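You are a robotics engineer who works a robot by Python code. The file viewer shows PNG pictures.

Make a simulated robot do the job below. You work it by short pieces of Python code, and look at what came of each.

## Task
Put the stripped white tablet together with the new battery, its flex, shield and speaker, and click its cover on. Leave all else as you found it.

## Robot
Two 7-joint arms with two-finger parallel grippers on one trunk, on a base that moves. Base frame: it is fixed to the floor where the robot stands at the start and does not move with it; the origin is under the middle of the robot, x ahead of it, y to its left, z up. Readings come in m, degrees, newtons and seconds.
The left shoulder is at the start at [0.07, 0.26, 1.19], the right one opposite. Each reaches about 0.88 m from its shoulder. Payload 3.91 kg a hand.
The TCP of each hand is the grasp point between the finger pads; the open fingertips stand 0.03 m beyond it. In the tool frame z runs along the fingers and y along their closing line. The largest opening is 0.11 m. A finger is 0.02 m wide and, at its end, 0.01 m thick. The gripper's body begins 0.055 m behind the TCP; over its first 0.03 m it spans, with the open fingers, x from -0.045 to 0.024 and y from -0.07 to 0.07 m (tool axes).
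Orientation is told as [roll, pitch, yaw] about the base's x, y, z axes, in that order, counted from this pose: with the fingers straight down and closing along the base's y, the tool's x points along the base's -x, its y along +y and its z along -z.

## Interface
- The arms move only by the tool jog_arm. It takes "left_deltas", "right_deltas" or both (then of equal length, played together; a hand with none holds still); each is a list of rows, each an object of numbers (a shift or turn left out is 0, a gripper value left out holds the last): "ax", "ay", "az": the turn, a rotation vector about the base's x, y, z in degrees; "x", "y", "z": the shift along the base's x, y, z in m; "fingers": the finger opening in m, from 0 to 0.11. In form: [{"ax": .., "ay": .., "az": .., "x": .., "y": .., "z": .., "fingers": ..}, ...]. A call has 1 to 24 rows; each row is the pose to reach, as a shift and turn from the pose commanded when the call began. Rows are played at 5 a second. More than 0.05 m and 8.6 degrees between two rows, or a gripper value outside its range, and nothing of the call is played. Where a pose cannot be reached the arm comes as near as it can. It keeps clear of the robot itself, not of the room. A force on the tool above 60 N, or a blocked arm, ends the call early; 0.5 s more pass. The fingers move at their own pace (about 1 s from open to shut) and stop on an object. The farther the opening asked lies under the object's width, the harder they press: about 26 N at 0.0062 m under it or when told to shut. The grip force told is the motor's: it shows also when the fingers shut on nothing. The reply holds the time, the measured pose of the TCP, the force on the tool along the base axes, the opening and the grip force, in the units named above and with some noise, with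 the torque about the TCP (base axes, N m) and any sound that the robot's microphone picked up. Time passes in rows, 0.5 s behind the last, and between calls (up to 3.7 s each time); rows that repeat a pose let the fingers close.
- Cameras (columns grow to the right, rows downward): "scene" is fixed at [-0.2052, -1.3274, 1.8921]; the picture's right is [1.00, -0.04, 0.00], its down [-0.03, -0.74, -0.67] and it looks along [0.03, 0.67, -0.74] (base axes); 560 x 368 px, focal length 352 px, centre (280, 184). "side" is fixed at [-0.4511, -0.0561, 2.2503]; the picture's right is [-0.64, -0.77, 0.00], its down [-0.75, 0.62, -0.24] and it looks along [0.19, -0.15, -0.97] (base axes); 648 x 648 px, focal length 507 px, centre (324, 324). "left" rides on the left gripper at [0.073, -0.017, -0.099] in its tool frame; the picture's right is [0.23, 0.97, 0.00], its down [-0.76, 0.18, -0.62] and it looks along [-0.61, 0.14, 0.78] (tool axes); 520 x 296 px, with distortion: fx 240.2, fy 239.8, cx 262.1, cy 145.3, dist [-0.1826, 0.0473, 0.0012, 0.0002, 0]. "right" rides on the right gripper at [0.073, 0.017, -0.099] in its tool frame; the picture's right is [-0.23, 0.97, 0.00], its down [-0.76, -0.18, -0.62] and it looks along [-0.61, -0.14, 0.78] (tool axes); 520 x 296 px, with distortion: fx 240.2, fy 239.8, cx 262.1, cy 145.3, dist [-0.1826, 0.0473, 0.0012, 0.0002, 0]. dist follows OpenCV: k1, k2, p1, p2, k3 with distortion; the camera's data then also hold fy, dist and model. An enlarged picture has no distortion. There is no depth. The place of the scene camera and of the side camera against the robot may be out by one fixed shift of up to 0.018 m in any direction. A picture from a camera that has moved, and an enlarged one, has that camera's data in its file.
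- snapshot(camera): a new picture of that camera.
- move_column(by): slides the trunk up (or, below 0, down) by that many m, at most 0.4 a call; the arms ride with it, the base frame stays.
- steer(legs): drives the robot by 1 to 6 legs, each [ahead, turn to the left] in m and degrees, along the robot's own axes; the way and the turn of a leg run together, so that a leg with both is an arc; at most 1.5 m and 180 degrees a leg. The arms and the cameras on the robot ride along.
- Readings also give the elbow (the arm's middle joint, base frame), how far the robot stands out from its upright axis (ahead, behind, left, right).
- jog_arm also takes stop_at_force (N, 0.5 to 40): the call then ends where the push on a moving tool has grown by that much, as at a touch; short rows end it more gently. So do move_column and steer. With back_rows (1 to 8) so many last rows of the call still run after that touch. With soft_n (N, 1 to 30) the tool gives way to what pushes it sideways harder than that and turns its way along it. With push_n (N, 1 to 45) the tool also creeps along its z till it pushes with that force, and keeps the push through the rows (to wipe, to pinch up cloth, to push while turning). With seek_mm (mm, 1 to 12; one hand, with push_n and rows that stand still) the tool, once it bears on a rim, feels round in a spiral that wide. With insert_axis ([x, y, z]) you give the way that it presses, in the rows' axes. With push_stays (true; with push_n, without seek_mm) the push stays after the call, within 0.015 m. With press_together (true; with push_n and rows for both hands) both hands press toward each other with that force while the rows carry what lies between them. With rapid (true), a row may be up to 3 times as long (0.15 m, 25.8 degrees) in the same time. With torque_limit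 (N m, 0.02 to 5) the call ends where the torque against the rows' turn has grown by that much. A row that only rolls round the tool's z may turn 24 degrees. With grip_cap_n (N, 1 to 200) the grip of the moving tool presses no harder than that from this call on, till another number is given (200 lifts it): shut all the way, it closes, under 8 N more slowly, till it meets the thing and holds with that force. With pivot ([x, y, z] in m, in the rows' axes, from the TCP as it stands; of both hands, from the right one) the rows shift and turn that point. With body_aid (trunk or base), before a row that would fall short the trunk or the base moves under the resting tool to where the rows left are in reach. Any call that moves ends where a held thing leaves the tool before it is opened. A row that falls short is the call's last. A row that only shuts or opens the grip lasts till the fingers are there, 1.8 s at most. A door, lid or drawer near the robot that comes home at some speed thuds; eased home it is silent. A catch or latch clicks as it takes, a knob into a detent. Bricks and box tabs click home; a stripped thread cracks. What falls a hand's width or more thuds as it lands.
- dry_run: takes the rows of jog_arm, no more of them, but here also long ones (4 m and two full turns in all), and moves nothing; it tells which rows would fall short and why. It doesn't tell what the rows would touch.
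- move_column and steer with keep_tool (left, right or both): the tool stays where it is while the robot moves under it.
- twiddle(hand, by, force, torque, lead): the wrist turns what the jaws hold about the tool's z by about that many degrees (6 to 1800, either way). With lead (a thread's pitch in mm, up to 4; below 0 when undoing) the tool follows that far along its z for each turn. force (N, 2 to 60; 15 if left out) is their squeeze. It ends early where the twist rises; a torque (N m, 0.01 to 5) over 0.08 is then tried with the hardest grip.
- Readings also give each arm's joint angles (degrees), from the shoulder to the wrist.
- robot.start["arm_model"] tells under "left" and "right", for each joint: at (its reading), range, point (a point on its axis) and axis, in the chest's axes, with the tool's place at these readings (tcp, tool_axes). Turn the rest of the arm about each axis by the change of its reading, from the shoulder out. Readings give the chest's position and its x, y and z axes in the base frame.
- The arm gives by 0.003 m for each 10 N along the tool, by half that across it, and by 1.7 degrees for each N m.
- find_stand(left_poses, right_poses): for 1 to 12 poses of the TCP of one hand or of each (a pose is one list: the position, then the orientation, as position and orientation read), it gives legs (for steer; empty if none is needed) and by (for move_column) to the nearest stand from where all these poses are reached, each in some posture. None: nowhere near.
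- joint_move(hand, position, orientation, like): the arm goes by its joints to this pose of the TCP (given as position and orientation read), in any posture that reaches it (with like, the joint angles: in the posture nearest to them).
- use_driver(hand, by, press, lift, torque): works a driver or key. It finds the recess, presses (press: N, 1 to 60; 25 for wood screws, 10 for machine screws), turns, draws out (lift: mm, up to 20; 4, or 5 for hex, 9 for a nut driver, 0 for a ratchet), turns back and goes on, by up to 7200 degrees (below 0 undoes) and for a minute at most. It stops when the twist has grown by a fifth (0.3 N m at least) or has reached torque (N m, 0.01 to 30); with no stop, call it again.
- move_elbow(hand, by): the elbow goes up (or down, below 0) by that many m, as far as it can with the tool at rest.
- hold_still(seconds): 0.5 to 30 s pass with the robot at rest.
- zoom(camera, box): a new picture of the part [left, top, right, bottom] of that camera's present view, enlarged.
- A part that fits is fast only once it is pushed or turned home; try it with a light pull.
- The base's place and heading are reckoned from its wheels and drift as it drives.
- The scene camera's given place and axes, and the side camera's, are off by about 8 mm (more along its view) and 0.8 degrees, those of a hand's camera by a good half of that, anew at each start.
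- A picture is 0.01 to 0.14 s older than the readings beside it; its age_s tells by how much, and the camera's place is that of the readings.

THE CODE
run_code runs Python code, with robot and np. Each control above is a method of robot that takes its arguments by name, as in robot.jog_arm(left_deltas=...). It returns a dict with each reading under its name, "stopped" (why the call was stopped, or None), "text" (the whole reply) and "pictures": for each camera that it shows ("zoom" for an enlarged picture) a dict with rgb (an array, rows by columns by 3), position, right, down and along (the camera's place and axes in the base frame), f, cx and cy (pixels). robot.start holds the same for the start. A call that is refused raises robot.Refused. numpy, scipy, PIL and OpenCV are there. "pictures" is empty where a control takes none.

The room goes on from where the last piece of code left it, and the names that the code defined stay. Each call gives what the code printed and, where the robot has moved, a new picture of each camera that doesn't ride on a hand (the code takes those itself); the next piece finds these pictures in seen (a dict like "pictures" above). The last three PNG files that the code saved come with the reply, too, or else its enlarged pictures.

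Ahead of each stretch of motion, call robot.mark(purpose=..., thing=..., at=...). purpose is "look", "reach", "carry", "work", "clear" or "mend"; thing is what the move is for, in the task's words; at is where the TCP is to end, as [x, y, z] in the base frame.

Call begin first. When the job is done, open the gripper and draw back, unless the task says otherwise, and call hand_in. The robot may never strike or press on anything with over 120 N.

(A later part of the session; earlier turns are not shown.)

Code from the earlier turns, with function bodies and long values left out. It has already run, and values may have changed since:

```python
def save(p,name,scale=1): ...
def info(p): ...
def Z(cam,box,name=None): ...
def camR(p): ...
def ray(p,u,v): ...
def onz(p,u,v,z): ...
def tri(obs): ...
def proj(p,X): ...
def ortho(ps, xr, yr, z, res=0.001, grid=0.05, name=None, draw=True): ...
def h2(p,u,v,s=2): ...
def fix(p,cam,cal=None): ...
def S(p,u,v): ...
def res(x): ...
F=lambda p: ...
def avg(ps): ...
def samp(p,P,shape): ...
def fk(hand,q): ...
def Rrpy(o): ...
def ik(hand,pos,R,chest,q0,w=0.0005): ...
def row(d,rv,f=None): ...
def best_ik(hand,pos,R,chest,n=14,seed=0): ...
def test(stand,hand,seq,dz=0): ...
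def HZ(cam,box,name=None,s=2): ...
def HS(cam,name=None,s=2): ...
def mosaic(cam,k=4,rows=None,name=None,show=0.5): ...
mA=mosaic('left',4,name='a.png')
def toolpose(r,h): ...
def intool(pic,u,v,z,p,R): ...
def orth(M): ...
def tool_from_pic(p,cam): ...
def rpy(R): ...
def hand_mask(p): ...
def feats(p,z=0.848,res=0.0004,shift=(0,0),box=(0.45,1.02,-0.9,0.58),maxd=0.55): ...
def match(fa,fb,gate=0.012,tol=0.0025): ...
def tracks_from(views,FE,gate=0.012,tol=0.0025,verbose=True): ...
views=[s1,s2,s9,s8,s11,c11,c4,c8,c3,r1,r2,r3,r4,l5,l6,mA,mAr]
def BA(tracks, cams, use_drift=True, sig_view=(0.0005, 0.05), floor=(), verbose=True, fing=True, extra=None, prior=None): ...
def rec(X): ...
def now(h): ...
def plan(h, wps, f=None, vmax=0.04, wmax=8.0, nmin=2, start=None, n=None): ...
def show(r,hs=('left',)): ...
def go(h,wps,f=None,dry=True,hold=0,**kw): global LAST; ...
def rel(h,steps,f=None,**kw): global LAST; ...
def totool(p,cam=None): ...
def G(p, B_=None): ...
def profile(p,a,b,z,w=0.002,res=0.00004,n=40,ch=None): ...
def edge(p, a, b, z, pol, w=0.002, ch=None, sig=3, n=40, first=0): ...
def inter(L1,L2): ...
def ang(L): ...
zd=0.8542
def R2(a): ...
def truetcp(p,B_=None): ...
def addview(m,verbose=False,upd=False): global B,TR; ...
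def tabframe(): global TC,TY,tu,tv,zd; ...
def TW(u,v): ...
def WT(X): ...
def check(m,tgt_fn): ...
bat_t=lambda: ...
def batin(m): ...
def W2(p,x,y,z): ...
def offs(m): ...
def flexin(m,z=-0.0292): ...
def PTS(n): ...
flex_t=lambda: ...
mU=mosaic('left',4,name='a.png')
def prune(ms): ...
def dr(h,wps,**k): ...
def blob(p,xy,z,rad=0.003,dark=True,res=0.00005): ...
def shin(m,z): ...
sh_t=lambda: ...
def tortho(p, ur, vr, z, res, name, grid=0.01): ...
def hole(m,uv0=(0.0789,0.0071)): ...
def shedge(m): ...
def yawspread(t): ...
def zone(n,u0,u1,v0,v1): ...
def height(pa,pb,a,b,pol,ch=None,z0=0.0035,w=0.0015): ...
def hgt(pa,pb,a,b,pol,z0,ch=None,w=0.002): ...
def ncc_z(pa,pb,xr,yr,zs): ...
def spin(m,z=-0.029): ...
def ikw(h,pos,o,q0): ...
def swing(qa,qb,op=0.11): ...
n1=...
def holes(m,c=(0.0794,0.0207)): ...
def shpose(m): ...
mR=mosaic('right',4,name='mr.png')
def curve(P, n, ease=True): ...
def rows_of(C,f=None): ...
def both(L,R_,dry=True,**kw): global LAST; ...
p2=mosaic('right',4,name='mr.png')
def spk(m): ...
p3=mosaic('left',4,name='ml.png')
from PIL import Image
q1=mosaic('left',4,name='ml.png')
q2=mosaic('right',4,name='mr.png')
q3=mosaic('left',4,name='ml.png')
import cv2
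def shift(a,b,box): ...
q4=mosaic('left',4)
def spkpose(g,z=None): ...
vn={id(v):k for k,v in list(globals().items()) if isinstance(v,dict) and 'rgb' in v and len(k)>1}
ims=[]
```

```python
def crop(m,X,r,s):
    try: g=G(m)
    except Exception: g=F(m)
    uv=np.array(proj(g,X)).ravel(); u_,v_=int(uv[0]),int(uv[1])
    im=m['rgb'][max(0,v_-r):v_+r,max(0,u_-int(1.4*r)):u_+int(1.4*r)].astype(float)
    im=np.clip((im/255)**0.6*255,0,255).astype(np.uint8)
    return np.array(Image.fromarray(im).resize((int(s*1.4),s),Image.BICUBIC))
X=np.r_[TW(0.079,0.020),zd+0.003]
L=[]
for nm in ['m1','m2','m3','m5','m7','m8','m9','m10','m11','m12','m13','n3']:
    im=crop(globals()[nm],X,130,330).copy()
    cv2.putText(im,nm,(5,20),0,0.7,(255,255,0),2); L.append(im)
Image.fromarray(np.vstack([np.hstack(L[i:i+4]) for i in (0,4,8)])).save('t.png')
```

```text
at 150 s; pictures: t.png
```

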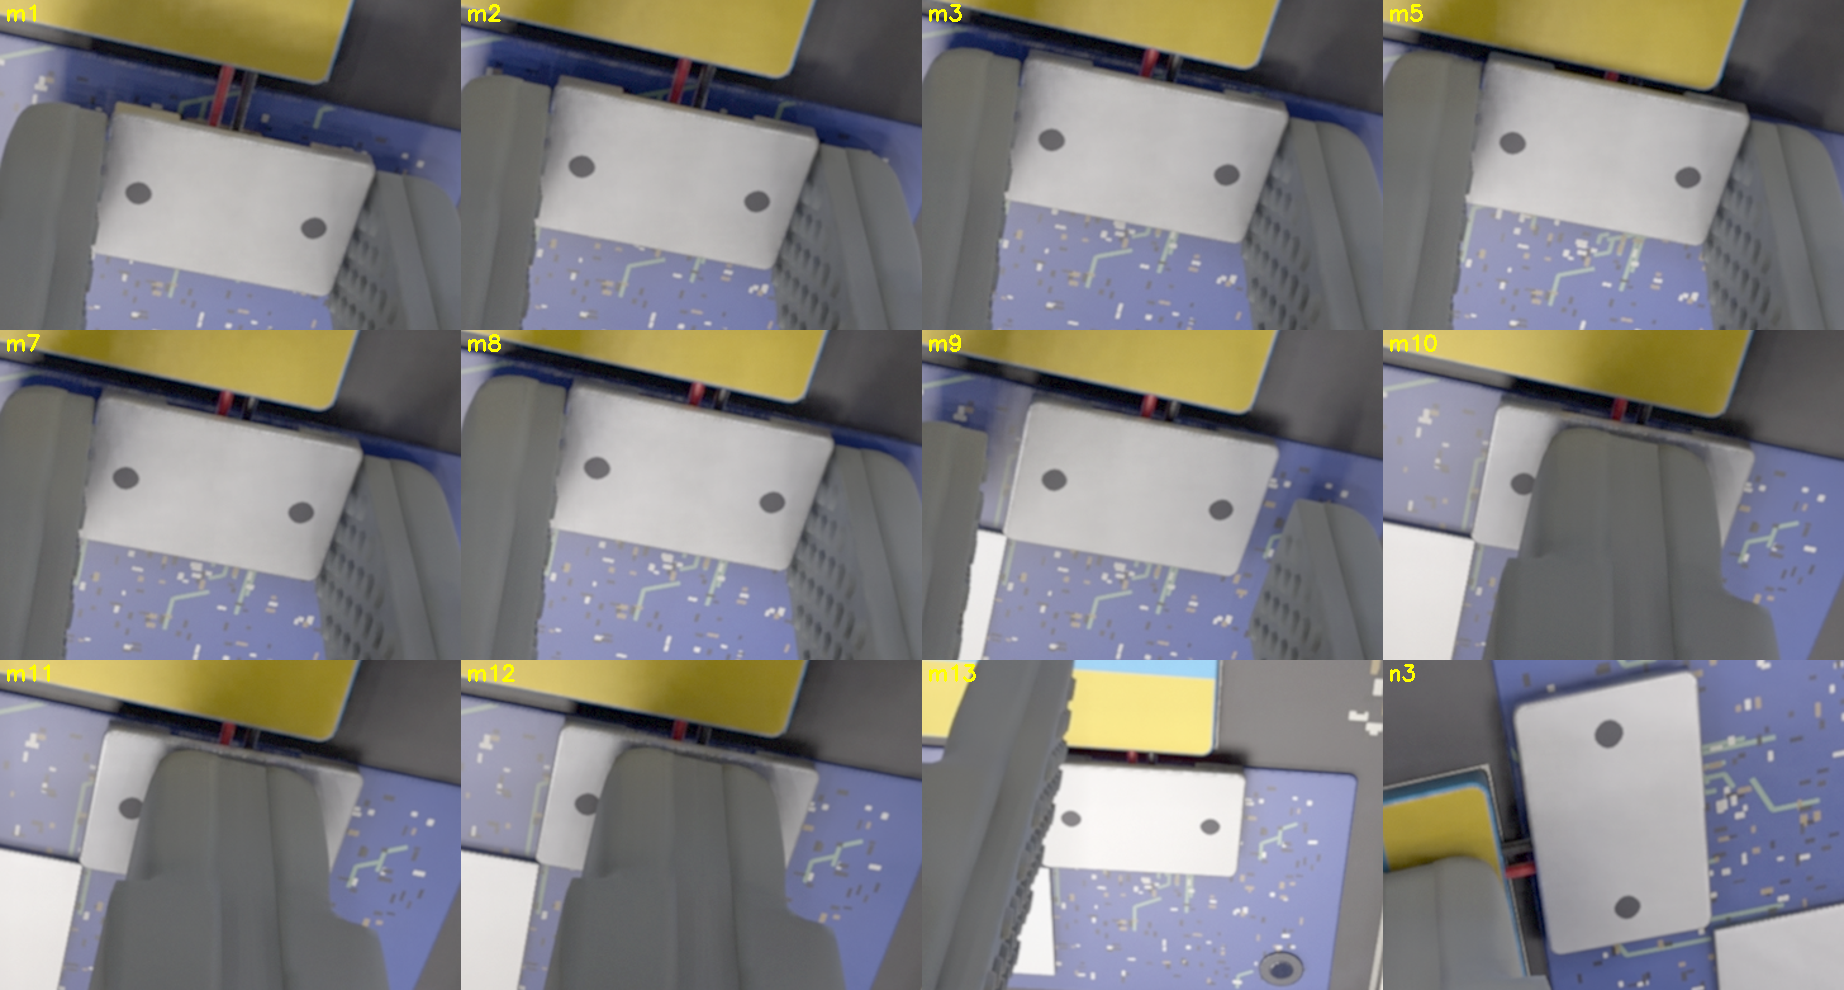

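```python
r=rel('left',[(1.2,-0.3,0),(2.4,-0.5,0),(3.5,-0.6,0),(4.5,-0.6,0),(4.5,-0.6,0),(4.5,-0.6,0)])
show(r,('left',))
q7=mosaic('left',4)
o=tortho(F(q7),(-0.095,-0.04),(-0.07,0.07),zd+0.0047+0.0009,0.00012,'foot.png')
```

```text
t 151.7 stopped None
left cam-tcp [ 0.5677 -0.268   0.8917] [ -0.06  -1.41 -93.29] F [-2.6, 0.5, 3.5] T [0.07, 0.06, -0.01] open 0.0 grip 19.3 q [98.9, 11.6, -112.4, 135.4, -67.9, -8.6, 115.9]
["left joints allow a turn about the tool's z of: [280.0, -50.0]", 'chest position: [0.2321, -0.3878, 1.1982]']
t 151.7 stopped None
left cam-tcp [ 0.5677 -0.268   0.8917] [ -0.06  -1.41 -93.29] F [-2.6, 0.5, 3.5] T [0.07, 0.06, -0.01] open 0.0 grip 19.3 q [98.9, 11.6, -112.4, 135.4, -67.9, -8.6, 115.9]
["left joints allow a turn about the tool's z of: [280.0, -50.0]", 'chest position: [0.2321, -0.3878, 1.1982]']
at 152 s; pictures: scene, side, foot.png
```

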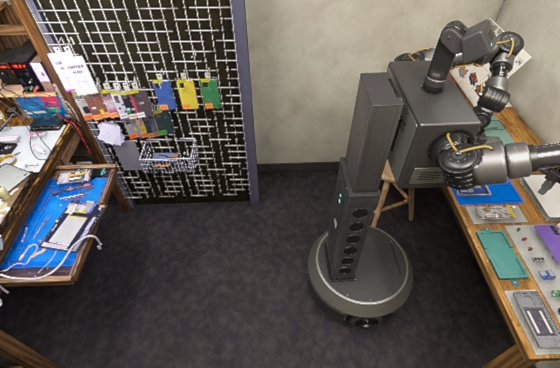

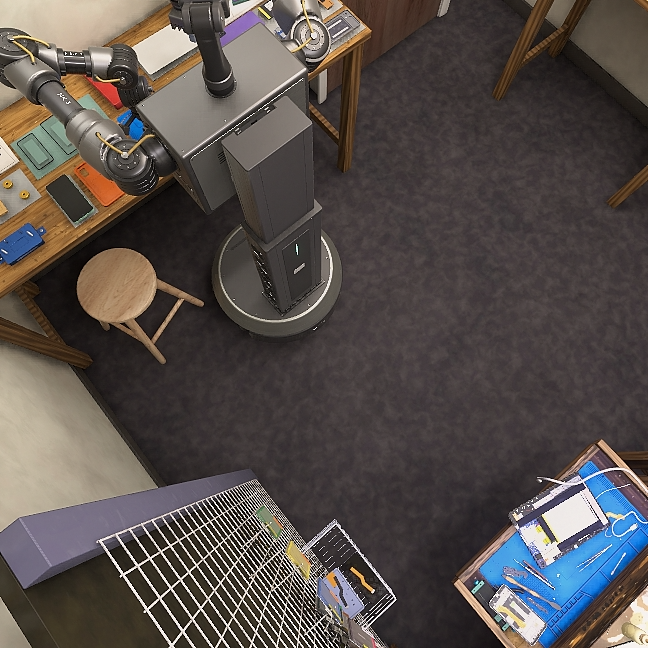

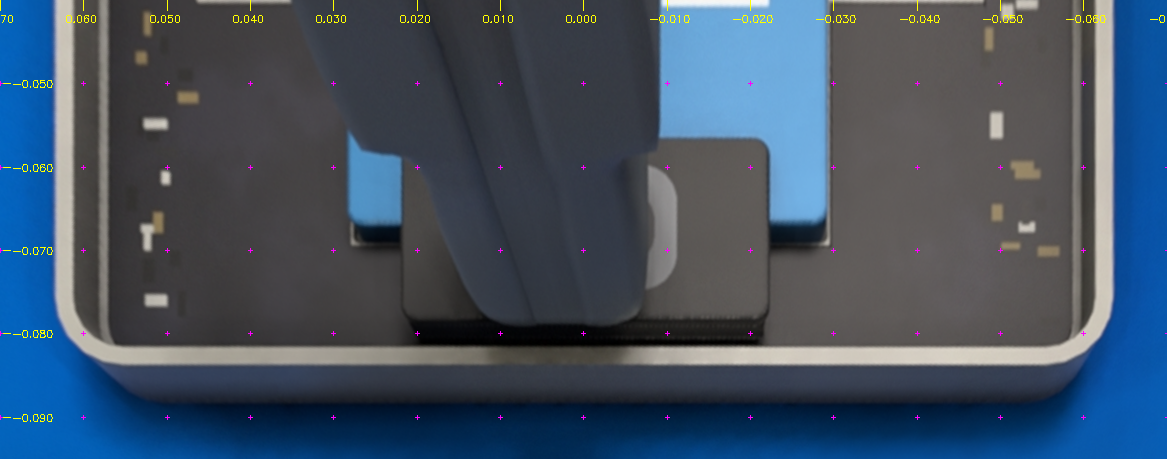

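```python
robot.mark(purpose='mend',thing='shield',at=[0.578,-0.419,0.890])
C=np.vstack([[[-0.5,0,3,0],[-0.5,-1,9,0]],curve([[-0.5,-1,9,0],[0.5,-16,16,0],[6.5,-134,16,0],[7.2,-149.9,5.3,0]],9)])
rows=rows_of(C)
for i,rw in enumerate(rows): rw['ax']=1.7*min(1,max(0,(i-1)/7))
d=robot.dry_run(left_deltas=rows)['text']; print(d)
assert 'every row' in d
r=robot.jog_arm(left_deltas=rows); LAST=r
show(r,('left',))
q8=mosaic('left',4)
addview(q8); tabframe()
T,Rm=truetcp(q8); print(np.array(WT(T+Rm@np.array([0,0,0.031])))*1e3,(T[2]-0.0314-zd)*1e3)
o=tortho(G(q8),(0.02,0.11),(-0.065,0.065),zd+0.0044,0.00012,'foot.png')
```

```text
every row is in reach
t 154.5 stopped None
left cam-tcp [ 0.5747 -0.4187  0.8948] [ -0.18   0.3  -93.45] F [-0.2, 0.5, 1.2] T [-0.02, -0.01, -0.01] open 0.0 grip 19.2 q [99.6, -11.1, -108.2, 113.6, -68.1, 1.1, 118.6]
["left joints allow a turn about the tool's z of: [290.0, -50.0]", 'chest position: [0.2327, -0.3886, 1.1975]']
adjusted tcp [ 0.5752 -0.4195  0.8932] [ -0.18   0.27 -93.44] n 199
tablet [ 0.5615 -0.3388] 266.83 0.8536
[79.7113 18.04  ] 8.241044742536175
at 154 s; pictures: scene, side, foot.png
```

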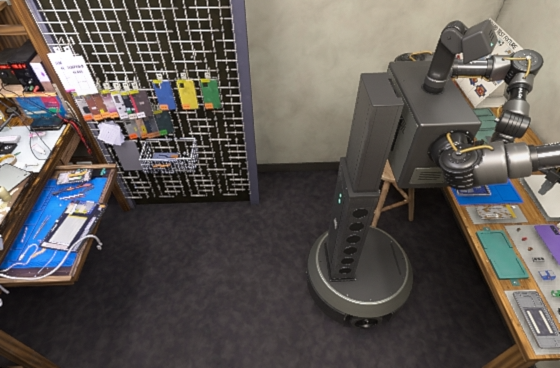

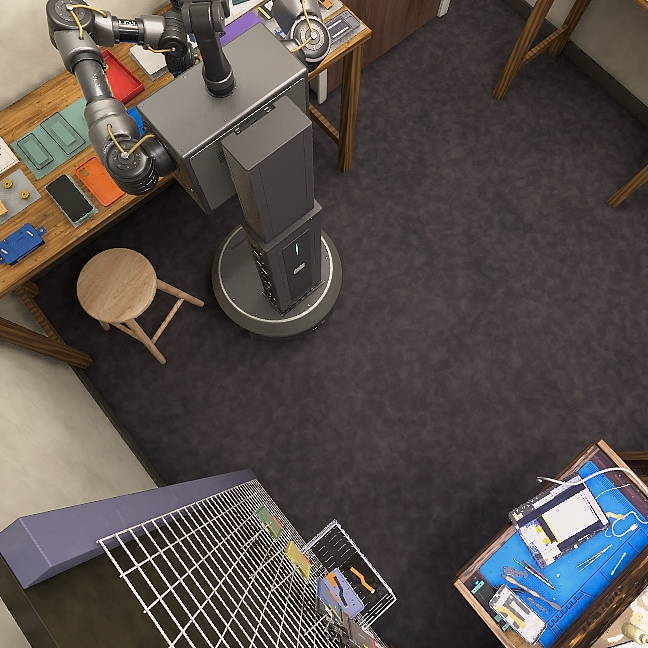

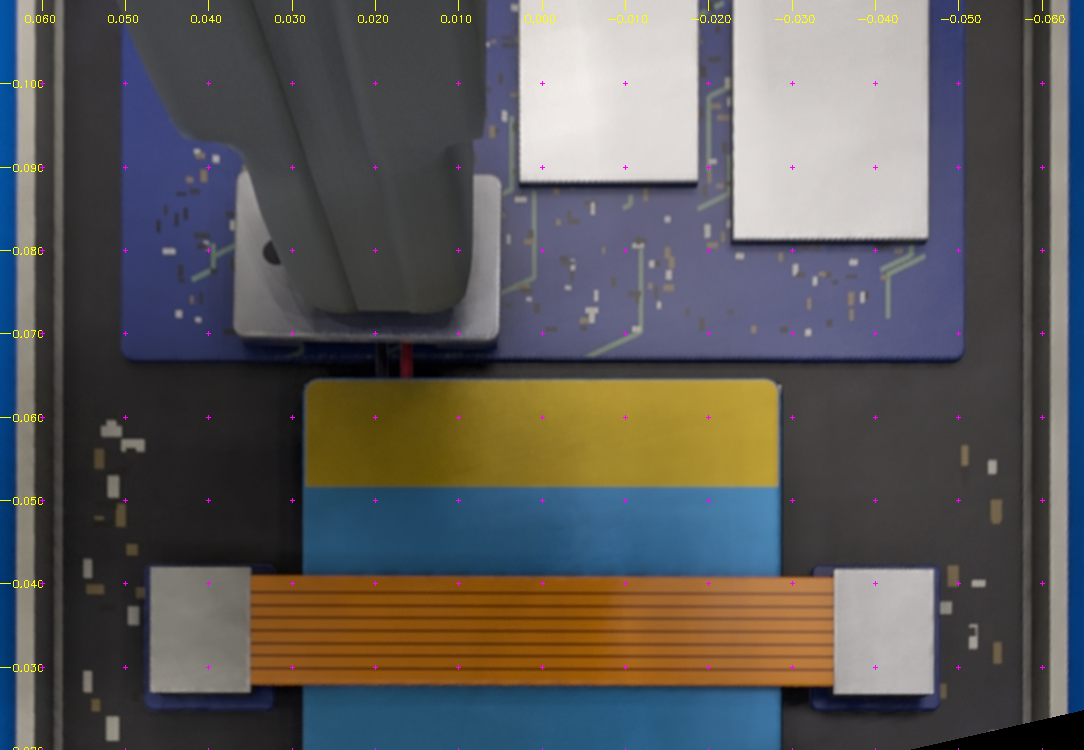

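```python
print([vn.get(id(v),'?') for v in views])
ims=[]
def reg(m,ref=mU):
    # register an ortho of the board in m to the one in ref; gives shift in mm
    def O(g):
        tortho(g,(0.05,0.122),(-0.05,0.05),zd+0.0011,0.0001,'t.png',grid=1.0)
        return np.array(Image.open('t.png').convert('RGB'))
    return O
for nm in ['m9','m10','m11','m12','m13','n3']:
    m=globals()[nm]
    inv=any(m is v for v in views)
    g=G(m) if inv else F(m)
    tortho(g,(0.058,0.112),(-0.012,0.046),zd+0.0044,0.00011,'t.png')
    im=np.array(Image.open('t.png').convert('RGB')).copy(); cv2.putText(im,nm+(' BA' if inv else ' F'),(300,470),0,0.8,(255,0,0),2)
    ims.append(im)
Image.fromarray(np.vstack([np.hstack(ims[:3]),np.hstack(ims[3:])])).save('t.png')
```

```text
['s1', 's2', 's9', 's8', 's11', 'c11', 'c4', 'c8', 'c3', 'r1', 'r2', 'r3', 'r4', 'l5', 'l6', 'mA', 'mAr', 'mB', 's7', 'mC', 'mD', 's5', 's6', 'mL', 'mN', 'mO', 'mU', 'mX', 'm1', 'm9', 'm13', 'm16', 'm19', 'n1', 'n3', 'mR', 'p1', 'p2', 'p3', 'q1', 'q2', 'q3', 'q4', '?']
at 154 s; pictures: t.png
```

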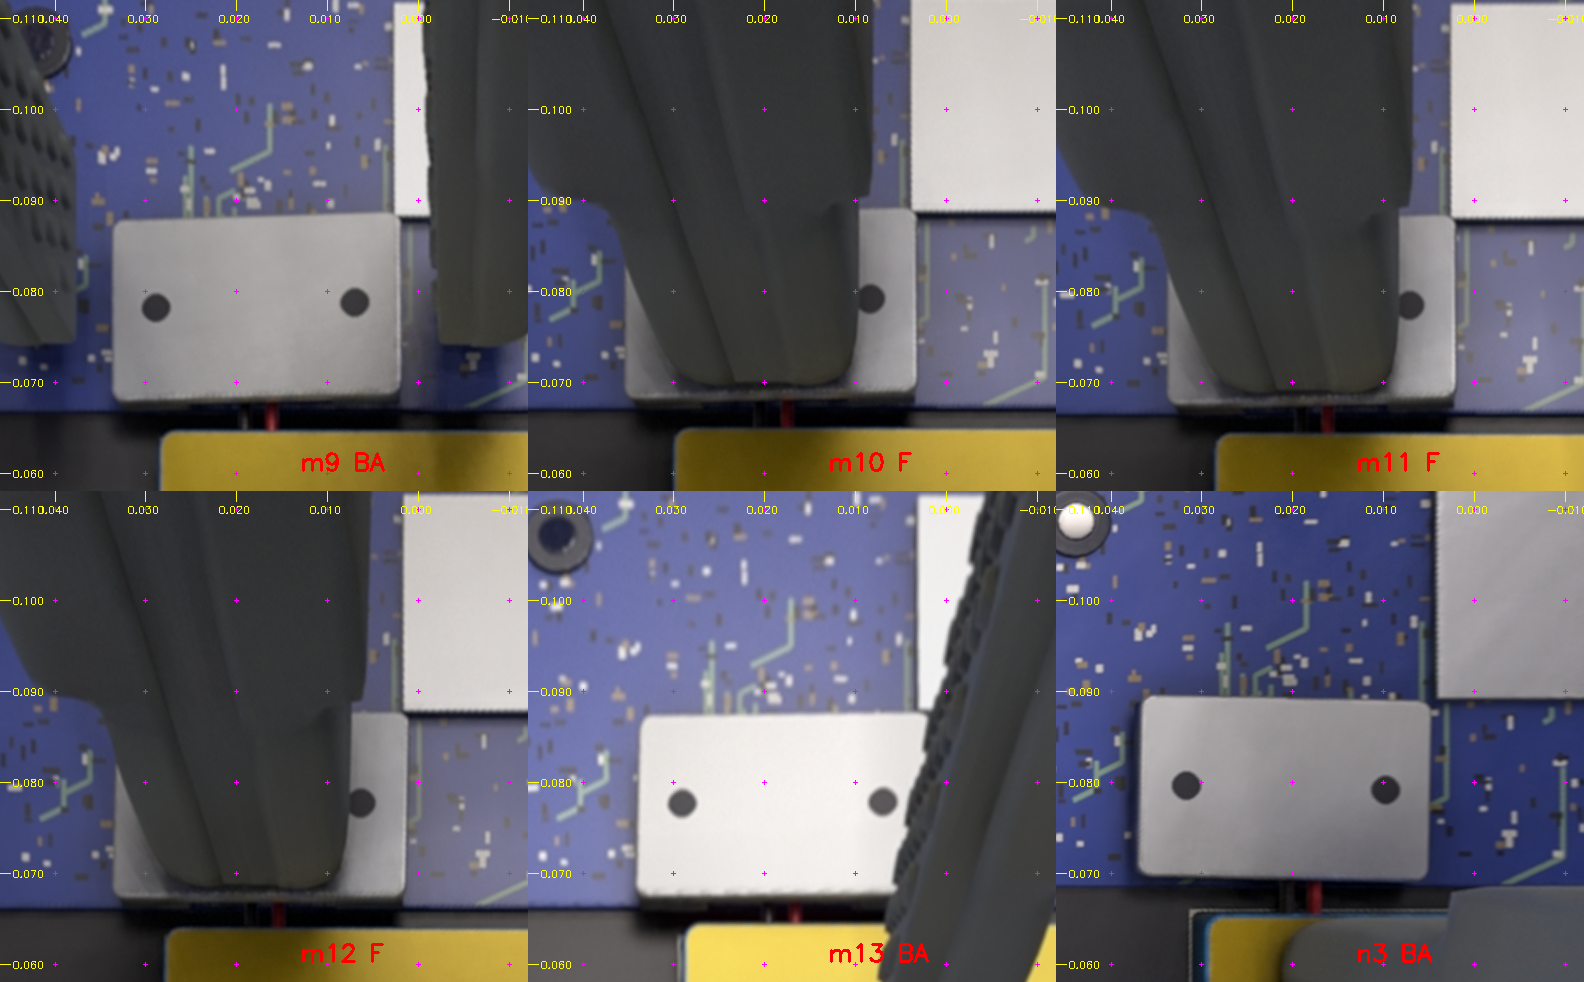

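```python
robot.mark(purpose='mend',thing='shield',at=[0.575,-0.419,0.890])
r=rel('left',[(-0.3,0,-2.0),(-0.5,0,-3.5),(-0.5,0,-4.6),(-0.5,0,-5.4),(-0.5,0,-6.0),(-0.5,0,-6.0),(-0.5,0,-6.0)],stop_at_force=9)
show(r,('left',))
q9=mosaic('left',4)
o=tortho(F(q9),(0.02,0.11),(-0.065,0.065),zd+0.0044+0.0013,0.00012,'foot.png')
```

```text
t 156.0 stopped None
left cam-tcp [ 0.5754 -0.4177  0.8902] [ -0.15   0.26 -93.37] F [0.2, -0.6, 3.5] T [-0.03, -0.02, 0.0] open 0.0 grip 19.4 q [99.1, -11.0, -108.6, 113.2, -67.9, 0.7, 118.2]
["left joints allow a turn about the tool's z of: [290.0, -50.0]", 'chest position: [0.2325, -0.3885, 1.1975]', 'heard: snap']
t 156.0 stopped None
left cam-tcp [ 0.5754 -0.4177  0.8902] [ -0.15   0.26 -93.37] F [0.2, -0.6, 3.5] T [-0.03, -0.02, 0.0] open 0.0 grip 19.4 q [99.1, -11.0, -108.6, 113.2, -67.9, 0.7, 118.2]
["left joints allow a turn about the tool's z of: [290.0, -50.0]", 'chest position: [0.2325, -0.3885, 1.1975]', 'heard: snap']
at 156 s; pictures: scene, side, foot.png
```

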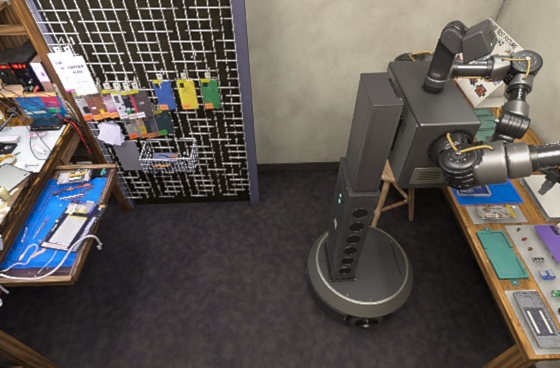

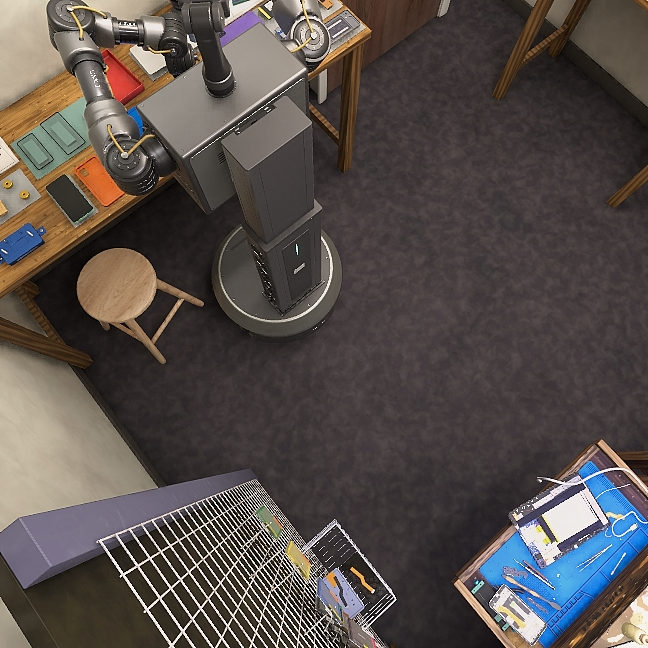

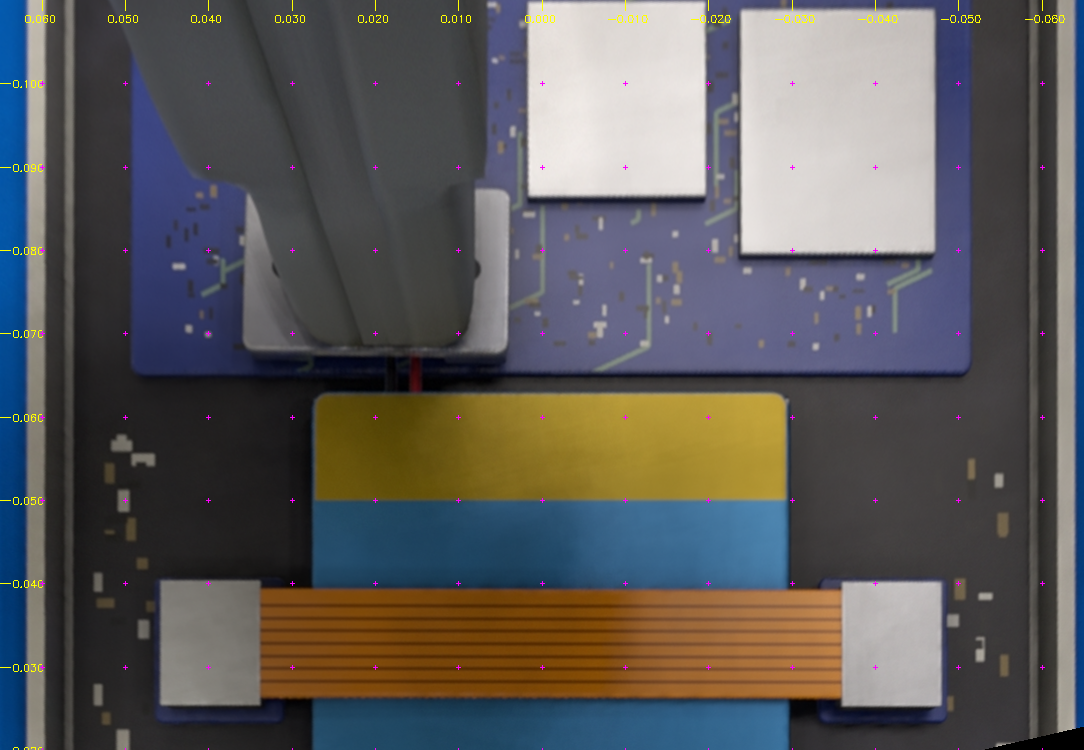

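```python
g2=G(q2)
ortho([g2],(0.70,0.86),(-0.70,-0.46),0.865,0.0002,0.01,'o1.png')
for v in views:
    g=G(v); X=np.array([0.84,-0.483,0.865])
    uv=np.array(proj(g,X)).ravel(); H,W=v['rgb'].shape[:2]
    if 0<uv[0]<W and 0<uv[1]<H and np.dot(X-g['position'],g['along'])>0: print(vn.get(id(v)),v.get('cam'),np.round(uv),W,np.round(g['position'],3),round(g['f']))
save(n1,'o2.png',0.5)
```

```text
s9 None [358. 270.] 648 [-0.469 -0.06   2.236] 3863
c11 None [513. 172.] 560 [-0.21  -1.335  1.89 ] 1994
mA left [962. 877.] 2496 [ 0.54  -0.448  1.096] 960
mAr right [2463.  656.] 2496 [ 0.59  -0.811  1.093] 960
mL left [2294.  950.] 2496 [ 0.558 -0.332  1.005] 960
m1 left [2358.  969.] 2496 [ 0.561 -0.34   0.997] 960
m9 left [2376.  973.] 2496 [ 0.557 -0.341  0.994] 960
m13 left [2258.  870.] 2496 [ 0.595 -0.306  1.017] 960
m19 left [1767. 1165.] 2496 [ 0.571 -0.138  1.045] 960
q1 left [2308. 1030.] 2496 [ 0.556 -0.319  0.995] 960
q3 left [2321. 1069.] 2496 [ 0.555 -0.315  0.985] 960
None left [2390.  986.] 2496 [ 0.56  -0.341  0.991] 960
at 156 s; pictures: o1.png, o2.png
```

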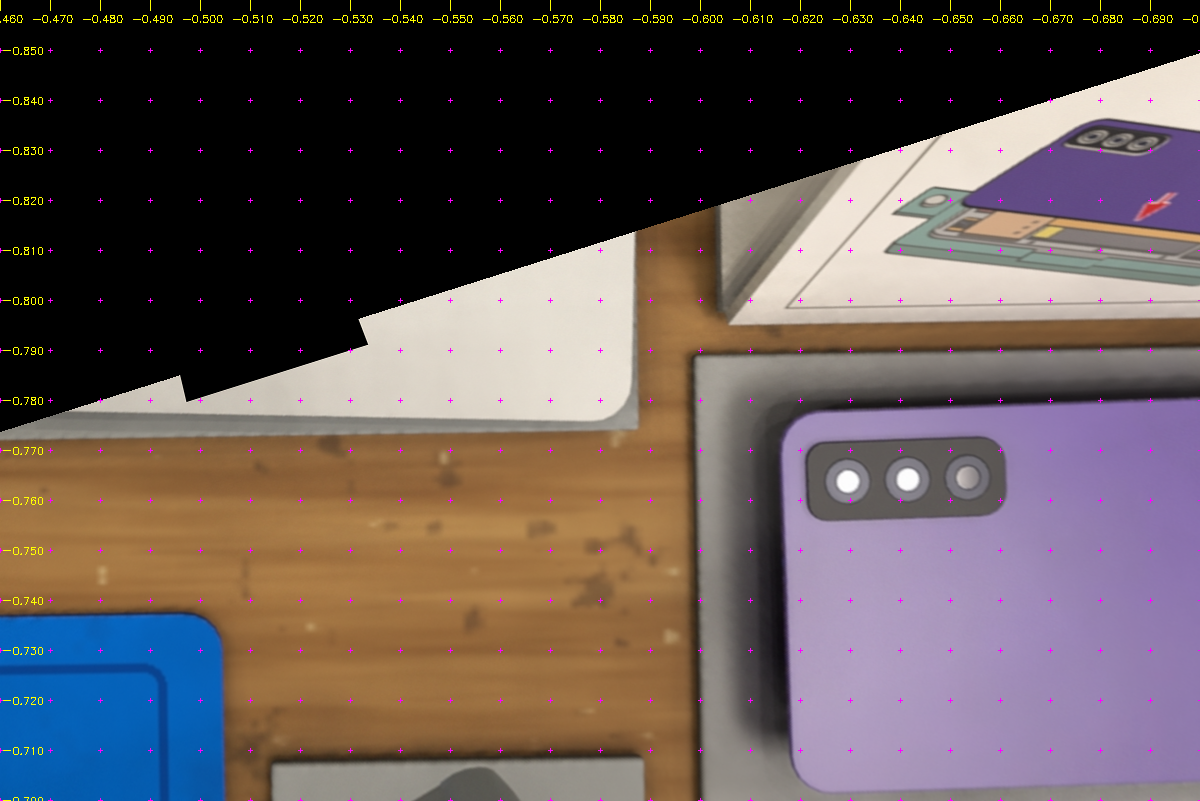

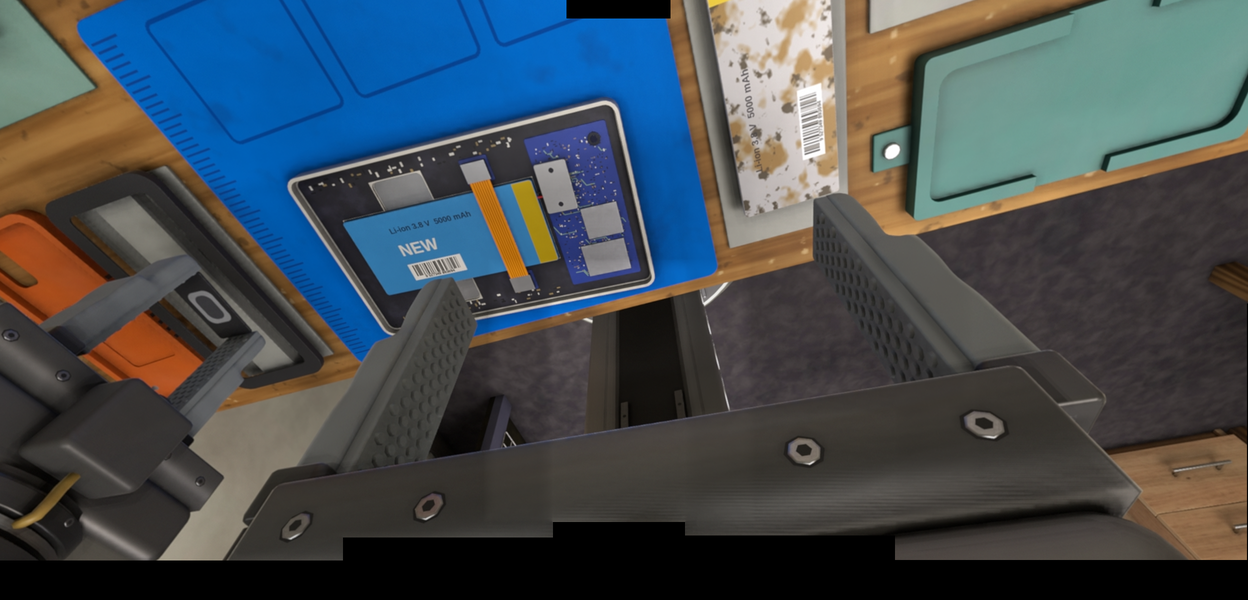

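```python
pl=now('left')[0]; pr=now('right')[0]
pl=pl+np.array([0.001,-0.0015,-0.0025]); pr=pr+np.array([0.0015,-0.0002,-0.0004])
tl=np.array([0.844,-0.363,0.918]); tr=np.array([0.7757,-0.5862,0.912])
dl=(tl-pl)*1e3; dr_=(tr-pr)*1e3
print(dl,dr_)
n=14
CL=np.vstack([[[0,0,3,0],[0,0,10,0]],curve([[0,0,10,0],[18,6,32,0],[130,48,50,1],[235,55,45,1.8],[*dl,2.0]],n-2)])
CR=curve([[0,0,0,0],[dr_[0]*0.75,dr_[1]*0.75,dr_[2]*0.4,11],[*dr_,13.1]],n)
fl=[None]*3+list(np.linspace(0.015,0.08,6))+[0.08]*(n-9)
fr=list(np.linspace(0.005,0.028,6))+[0.028]*(n-6)
print(np.abs(np.diff(CL,axis=0)).max(0))
RL,RR=rows_of(CL,fl),rows_of(CR,fr)
print(robot.dry_run(left_deltas=RL,right_deltas=RR)['text'])
```

```text
[267.6363  56.1927  30.2786] [ 43.0556 -50.3879 -61.5416]
[30.6741 12.1087 13.2081  0.32  ]
every row is in reach
at 156 s; pictures: scene, side
```

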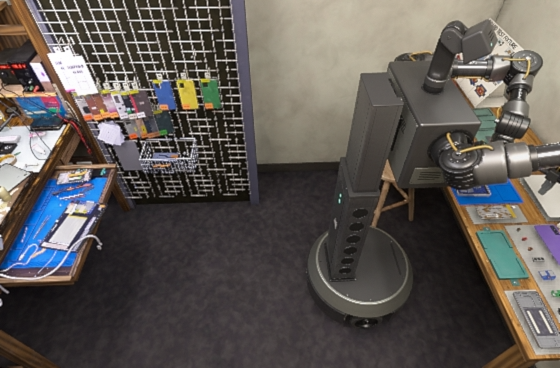

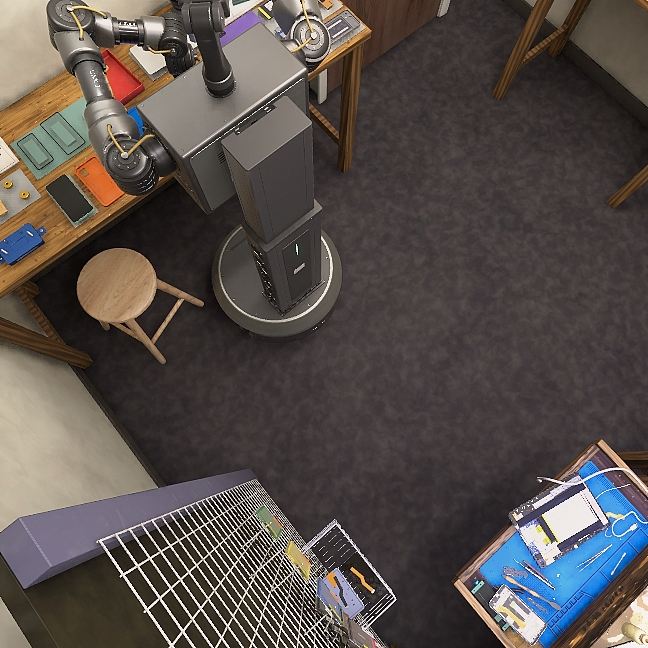

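```python
robot.mark(purpose='clear',thing='shield',at=[0.580,-0.417,0.912])
r=rel('left',[(0,0,2),(0,0,6),(0,0,13),(4,1,22)])
show(r,('left',))
q10=mosaic('left',4); q11=HZ('right',[20,100,220,230],'zr.png')
o=tortho(F(q10),(0.02,0.11),(-0.065,0.065),zd+0.0044+0.0013,0.00012,'foot.png')
```

```text
t 157.3 stopped None
left cam-tcp [ 0.58   -0.4177  0.912 ] [ -0.12   0.27 -93.44] F [-0.1, -0.6, 0.3] T [0.01, -0.05, 0.0] open 0.0 grip 19.3 q [101.5, -10.0, -106.3, 114.0, -68.8, 3.3, 118.3]
["left joints allow a turn about the tool's z of: [290.0, -50.0]", 'chest position: [0.2327, -0.3886, 1.1974]']
t 157.3 stopped None
left cam-tcp [ 0.58   -0.4177  0.912 ] [ -0.12   0.27 -93.44] F [-0.1, -0.6, 0.3] T [0.01, -0.05, 0.0] open 0.0 grip 19.3 q [101.5, -10.0, -106.3, 114.0, -68.8, 3.3, 118.3]
["left joints allow a turn about the tool's z of: [290.0, -50.0]", 'chest position: [0.2327, -0.3886, 1.1974]']
at 157 s; pictures: scene, side, zr.png, foot.png
```

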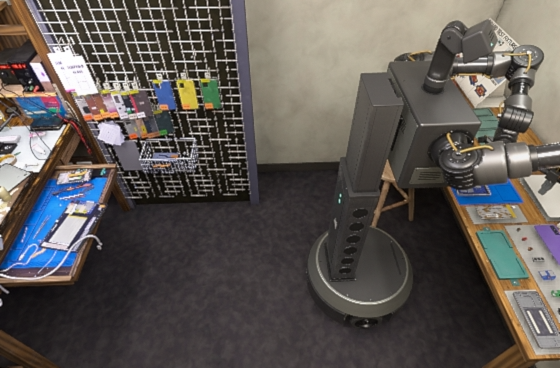

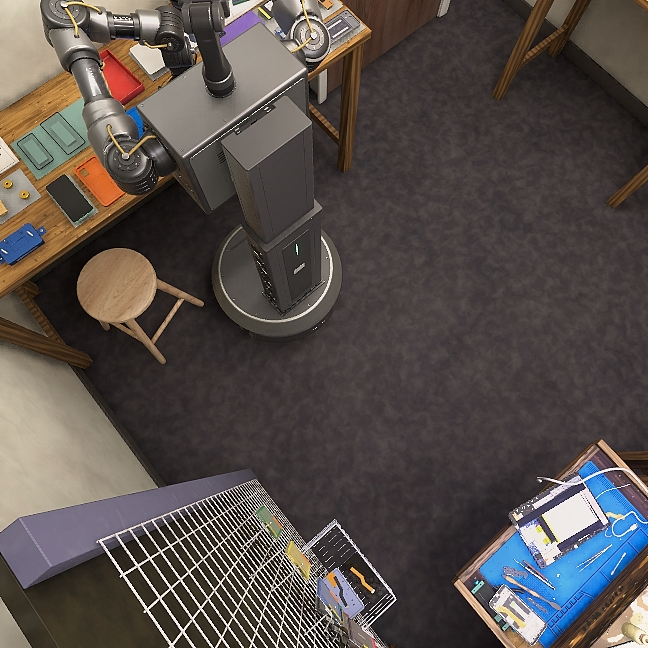

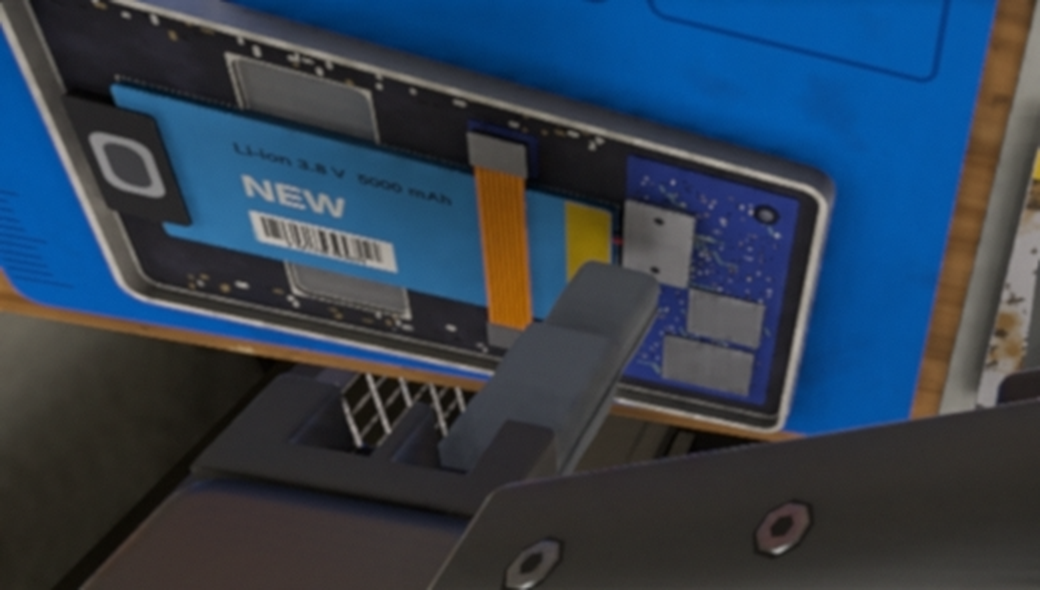

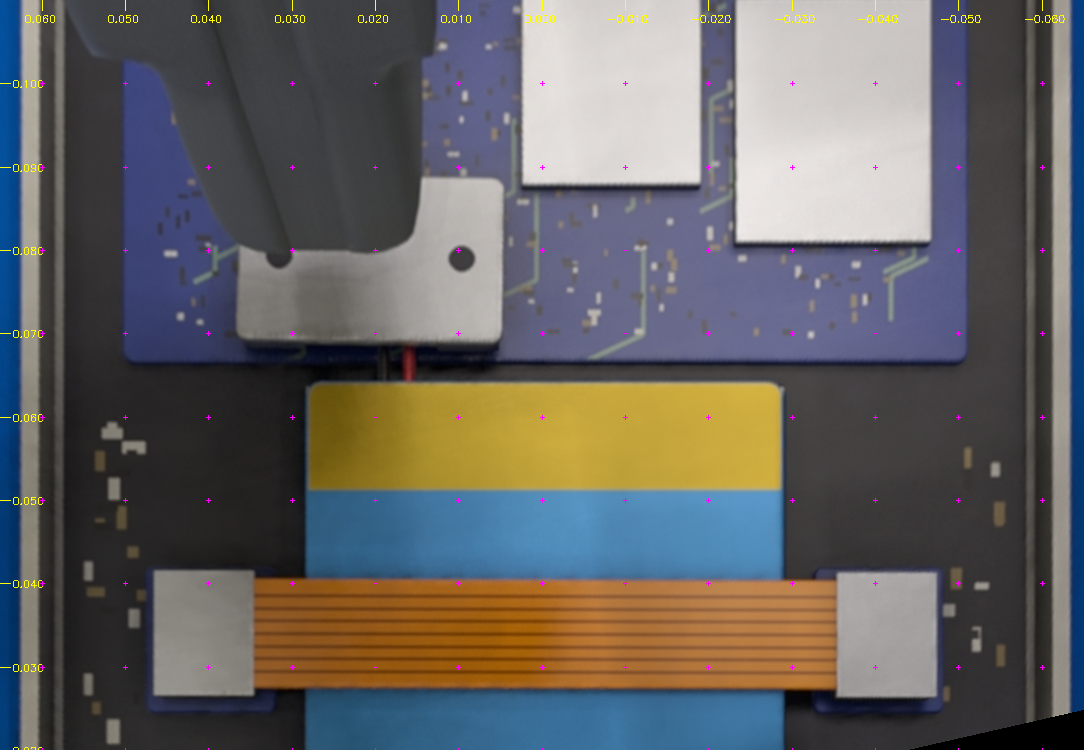

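```python
pl=now('left')[0]+np.array([0.0005,-0.0005,-0.0015]); pr=now('right')[0]+np.array([0.0015,-0.0002,-0.0004])
dl=(tl-pl)*1e3; dr_=(tr-pr)*1e3
print(dl,dr_)
n=12
CL=curve([[0,0,0,0],[25,10,12,0.1],[128,46,27,1],[232,53,22,1.8],[*dl,2.0]],n)
CR=curve([[0,0,0,0],[dr_[0]*0.75,dr_[1]*0.75,dr_[2]*0.4,11],[*dr_,13.1]],n)
fl=list(np.linspace(0.012,0.08,6))+[0.08]*(n-6)
fr=list(np.linspace(0.005,0.028,6))+[0.028]*(n-6)
RL,RR=rows_of(CL,fl),rows_of(CR,fr)
d=robot.dry_run(left_deltas=RL,right_deltas=RR)['text']; print(d); assert 'every row' in d
robot.mark(purpose='reach',thing='cover',at=[0.844,-0.367,0.890])
r=robot.jog_arm(left_deltas=RL,right_deltas=RR); LAST=r
show(r,('left','right'))
k1=mosaic('left',4,name='ml.png'); k2=mosaic('right',4,name='mr.png')
```

```text
[263.4672  55.1934   7.4819] [ 42.87   -50.302  -61.5488]
every row is in reach
t 160.2 stopped None
left cam-tcp [ 0.8444 -0.3632  0.9169] [ -0.15   0.18 -91.32] F [-0.1, 0.1, 0.2] T [-0.02, 0.0, 0.0] open 0.0804 grip 0.1 q [100.3, -10.2, -123.6, 55.5, -65.4, 28.0, 66.2]
right cam-tcp [ 0.7717 -0.5857  0.9115] [  -0.31    0.02 -136.67] F [0.2, -0.3, 0.3] T [0.02, 0.0, -0.02] open 0.0281 grip 0.0 q [108.7, 22.1, -127.8, 100.2, -57.1, 12.3, -56.5]
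["left joints allow a turn about the tool's z of: [260.0, -120.0]", "right joints allow a turn about the tool's z of: [230.0, -120.0]", 'chest position: [0.2321, -0.3892, 1.1984]']
at 160 s; pictures: scene, side, ml.png, mr.png
```

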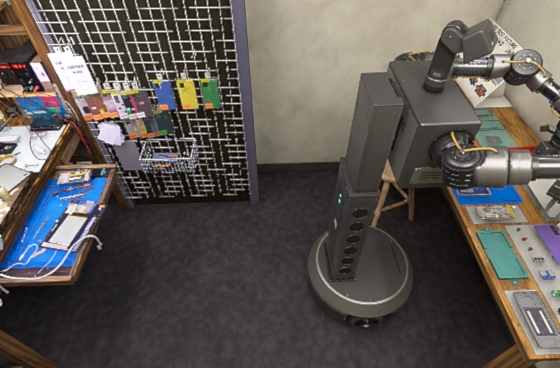

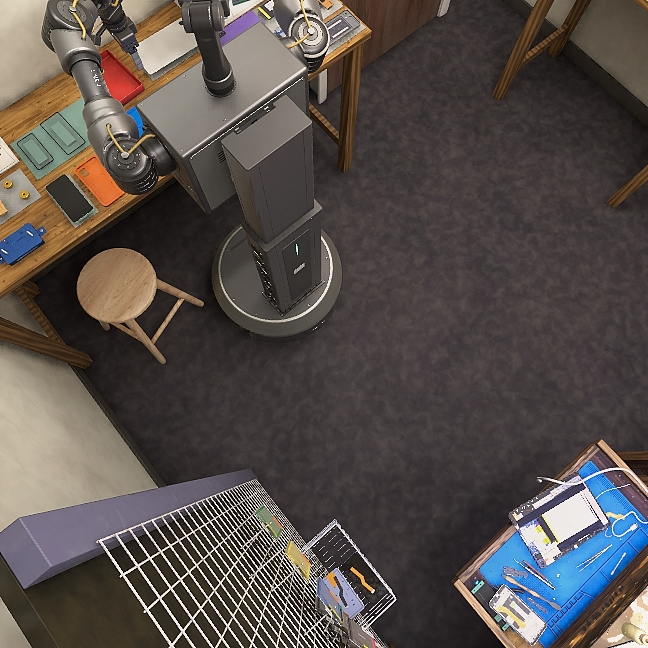

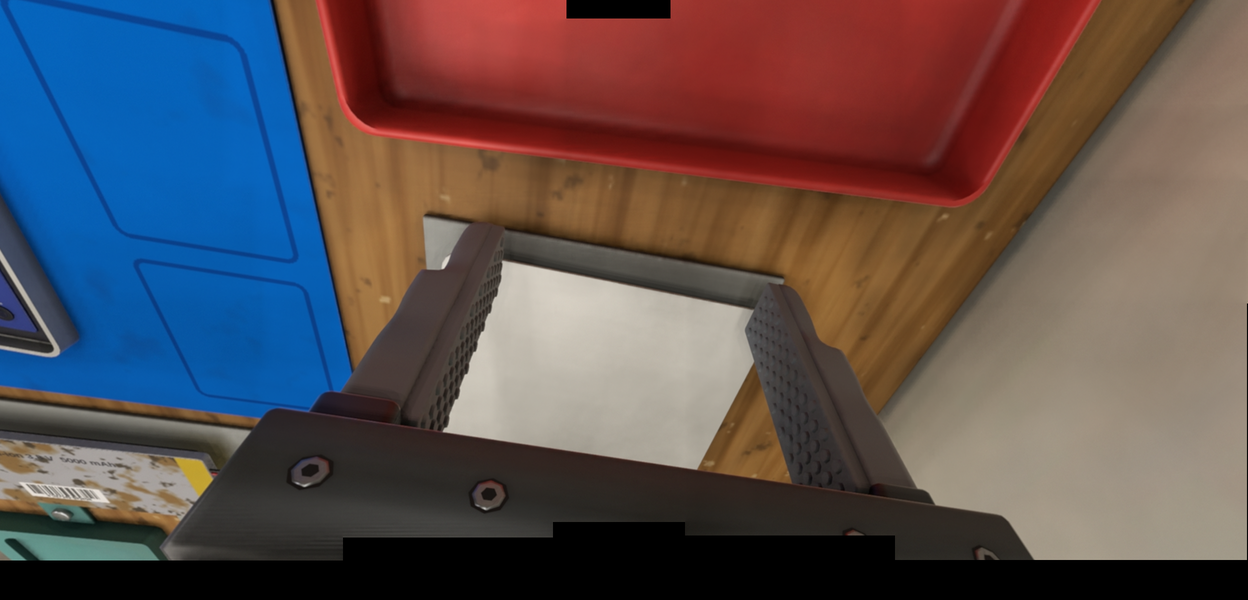

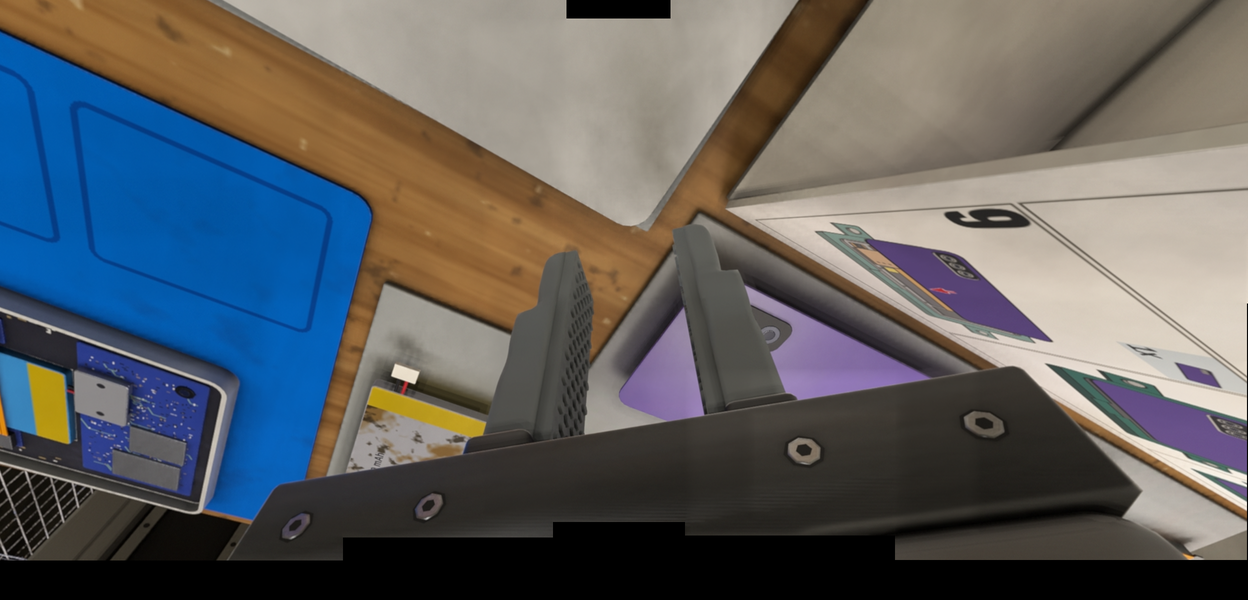

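```python
prune([p3,q3,q4,q1])
for m in (k1,k2):
    try: addview(m)
    except Exception as e: print(repr(e))
g1,g2,g0=G(k1),G(k2),G(q2)
print(offs(k1),offs(k2))
# near long edge and head edge from the right hand's views, for several heights
for z in (0.862,0.865,0.868):
    out=[]
    for g in (g0,g2):
        try:
            La=edge(g,(0.7762,-0.572),(0.7772,-0.535),z,1,w=0.0015)
            Lb=edge(g,(0.790,-0.5865),(0.808,-0.587),z,1,w=0.0015)
            out.append(np.round(np.array(inter(La,Lb))*1e3,2))
        except Exception as e: out.append(repr(e))
    print(z,out)
ortho([g2],(0.76,0.86),(-0.62,-0.48),0.865,0.00015,0.01,'o1.png')
ortho([g1],(0.76,0.93),(-0.45,-0.33),0.865,0.0002,0.01,'o2.png')
```

```text
adjusted tcp [ 0.8449 -0.3633  0.9159] [ -0.14   0.14 -91.33] n 25
adjusted tcp [ 0.7721 -0.5857  0.9121] [  -0.4     0.03 -136.6 ] n 209
[-0.0006  0.0002  0.0011] [-0.0004 -0.0001 -0.0007]
0.862 [array([ 774.71, -587.11]), array([ 775.03, -586.98])]
0.865 [array([ 774.77, -586.03]), array([ 774.59, -586.11])]
0.868 [array([ 774.65, -584.88]), array([ 776.33, -585.25])]
at 160 s; pictures: o1.png, o2.png
```

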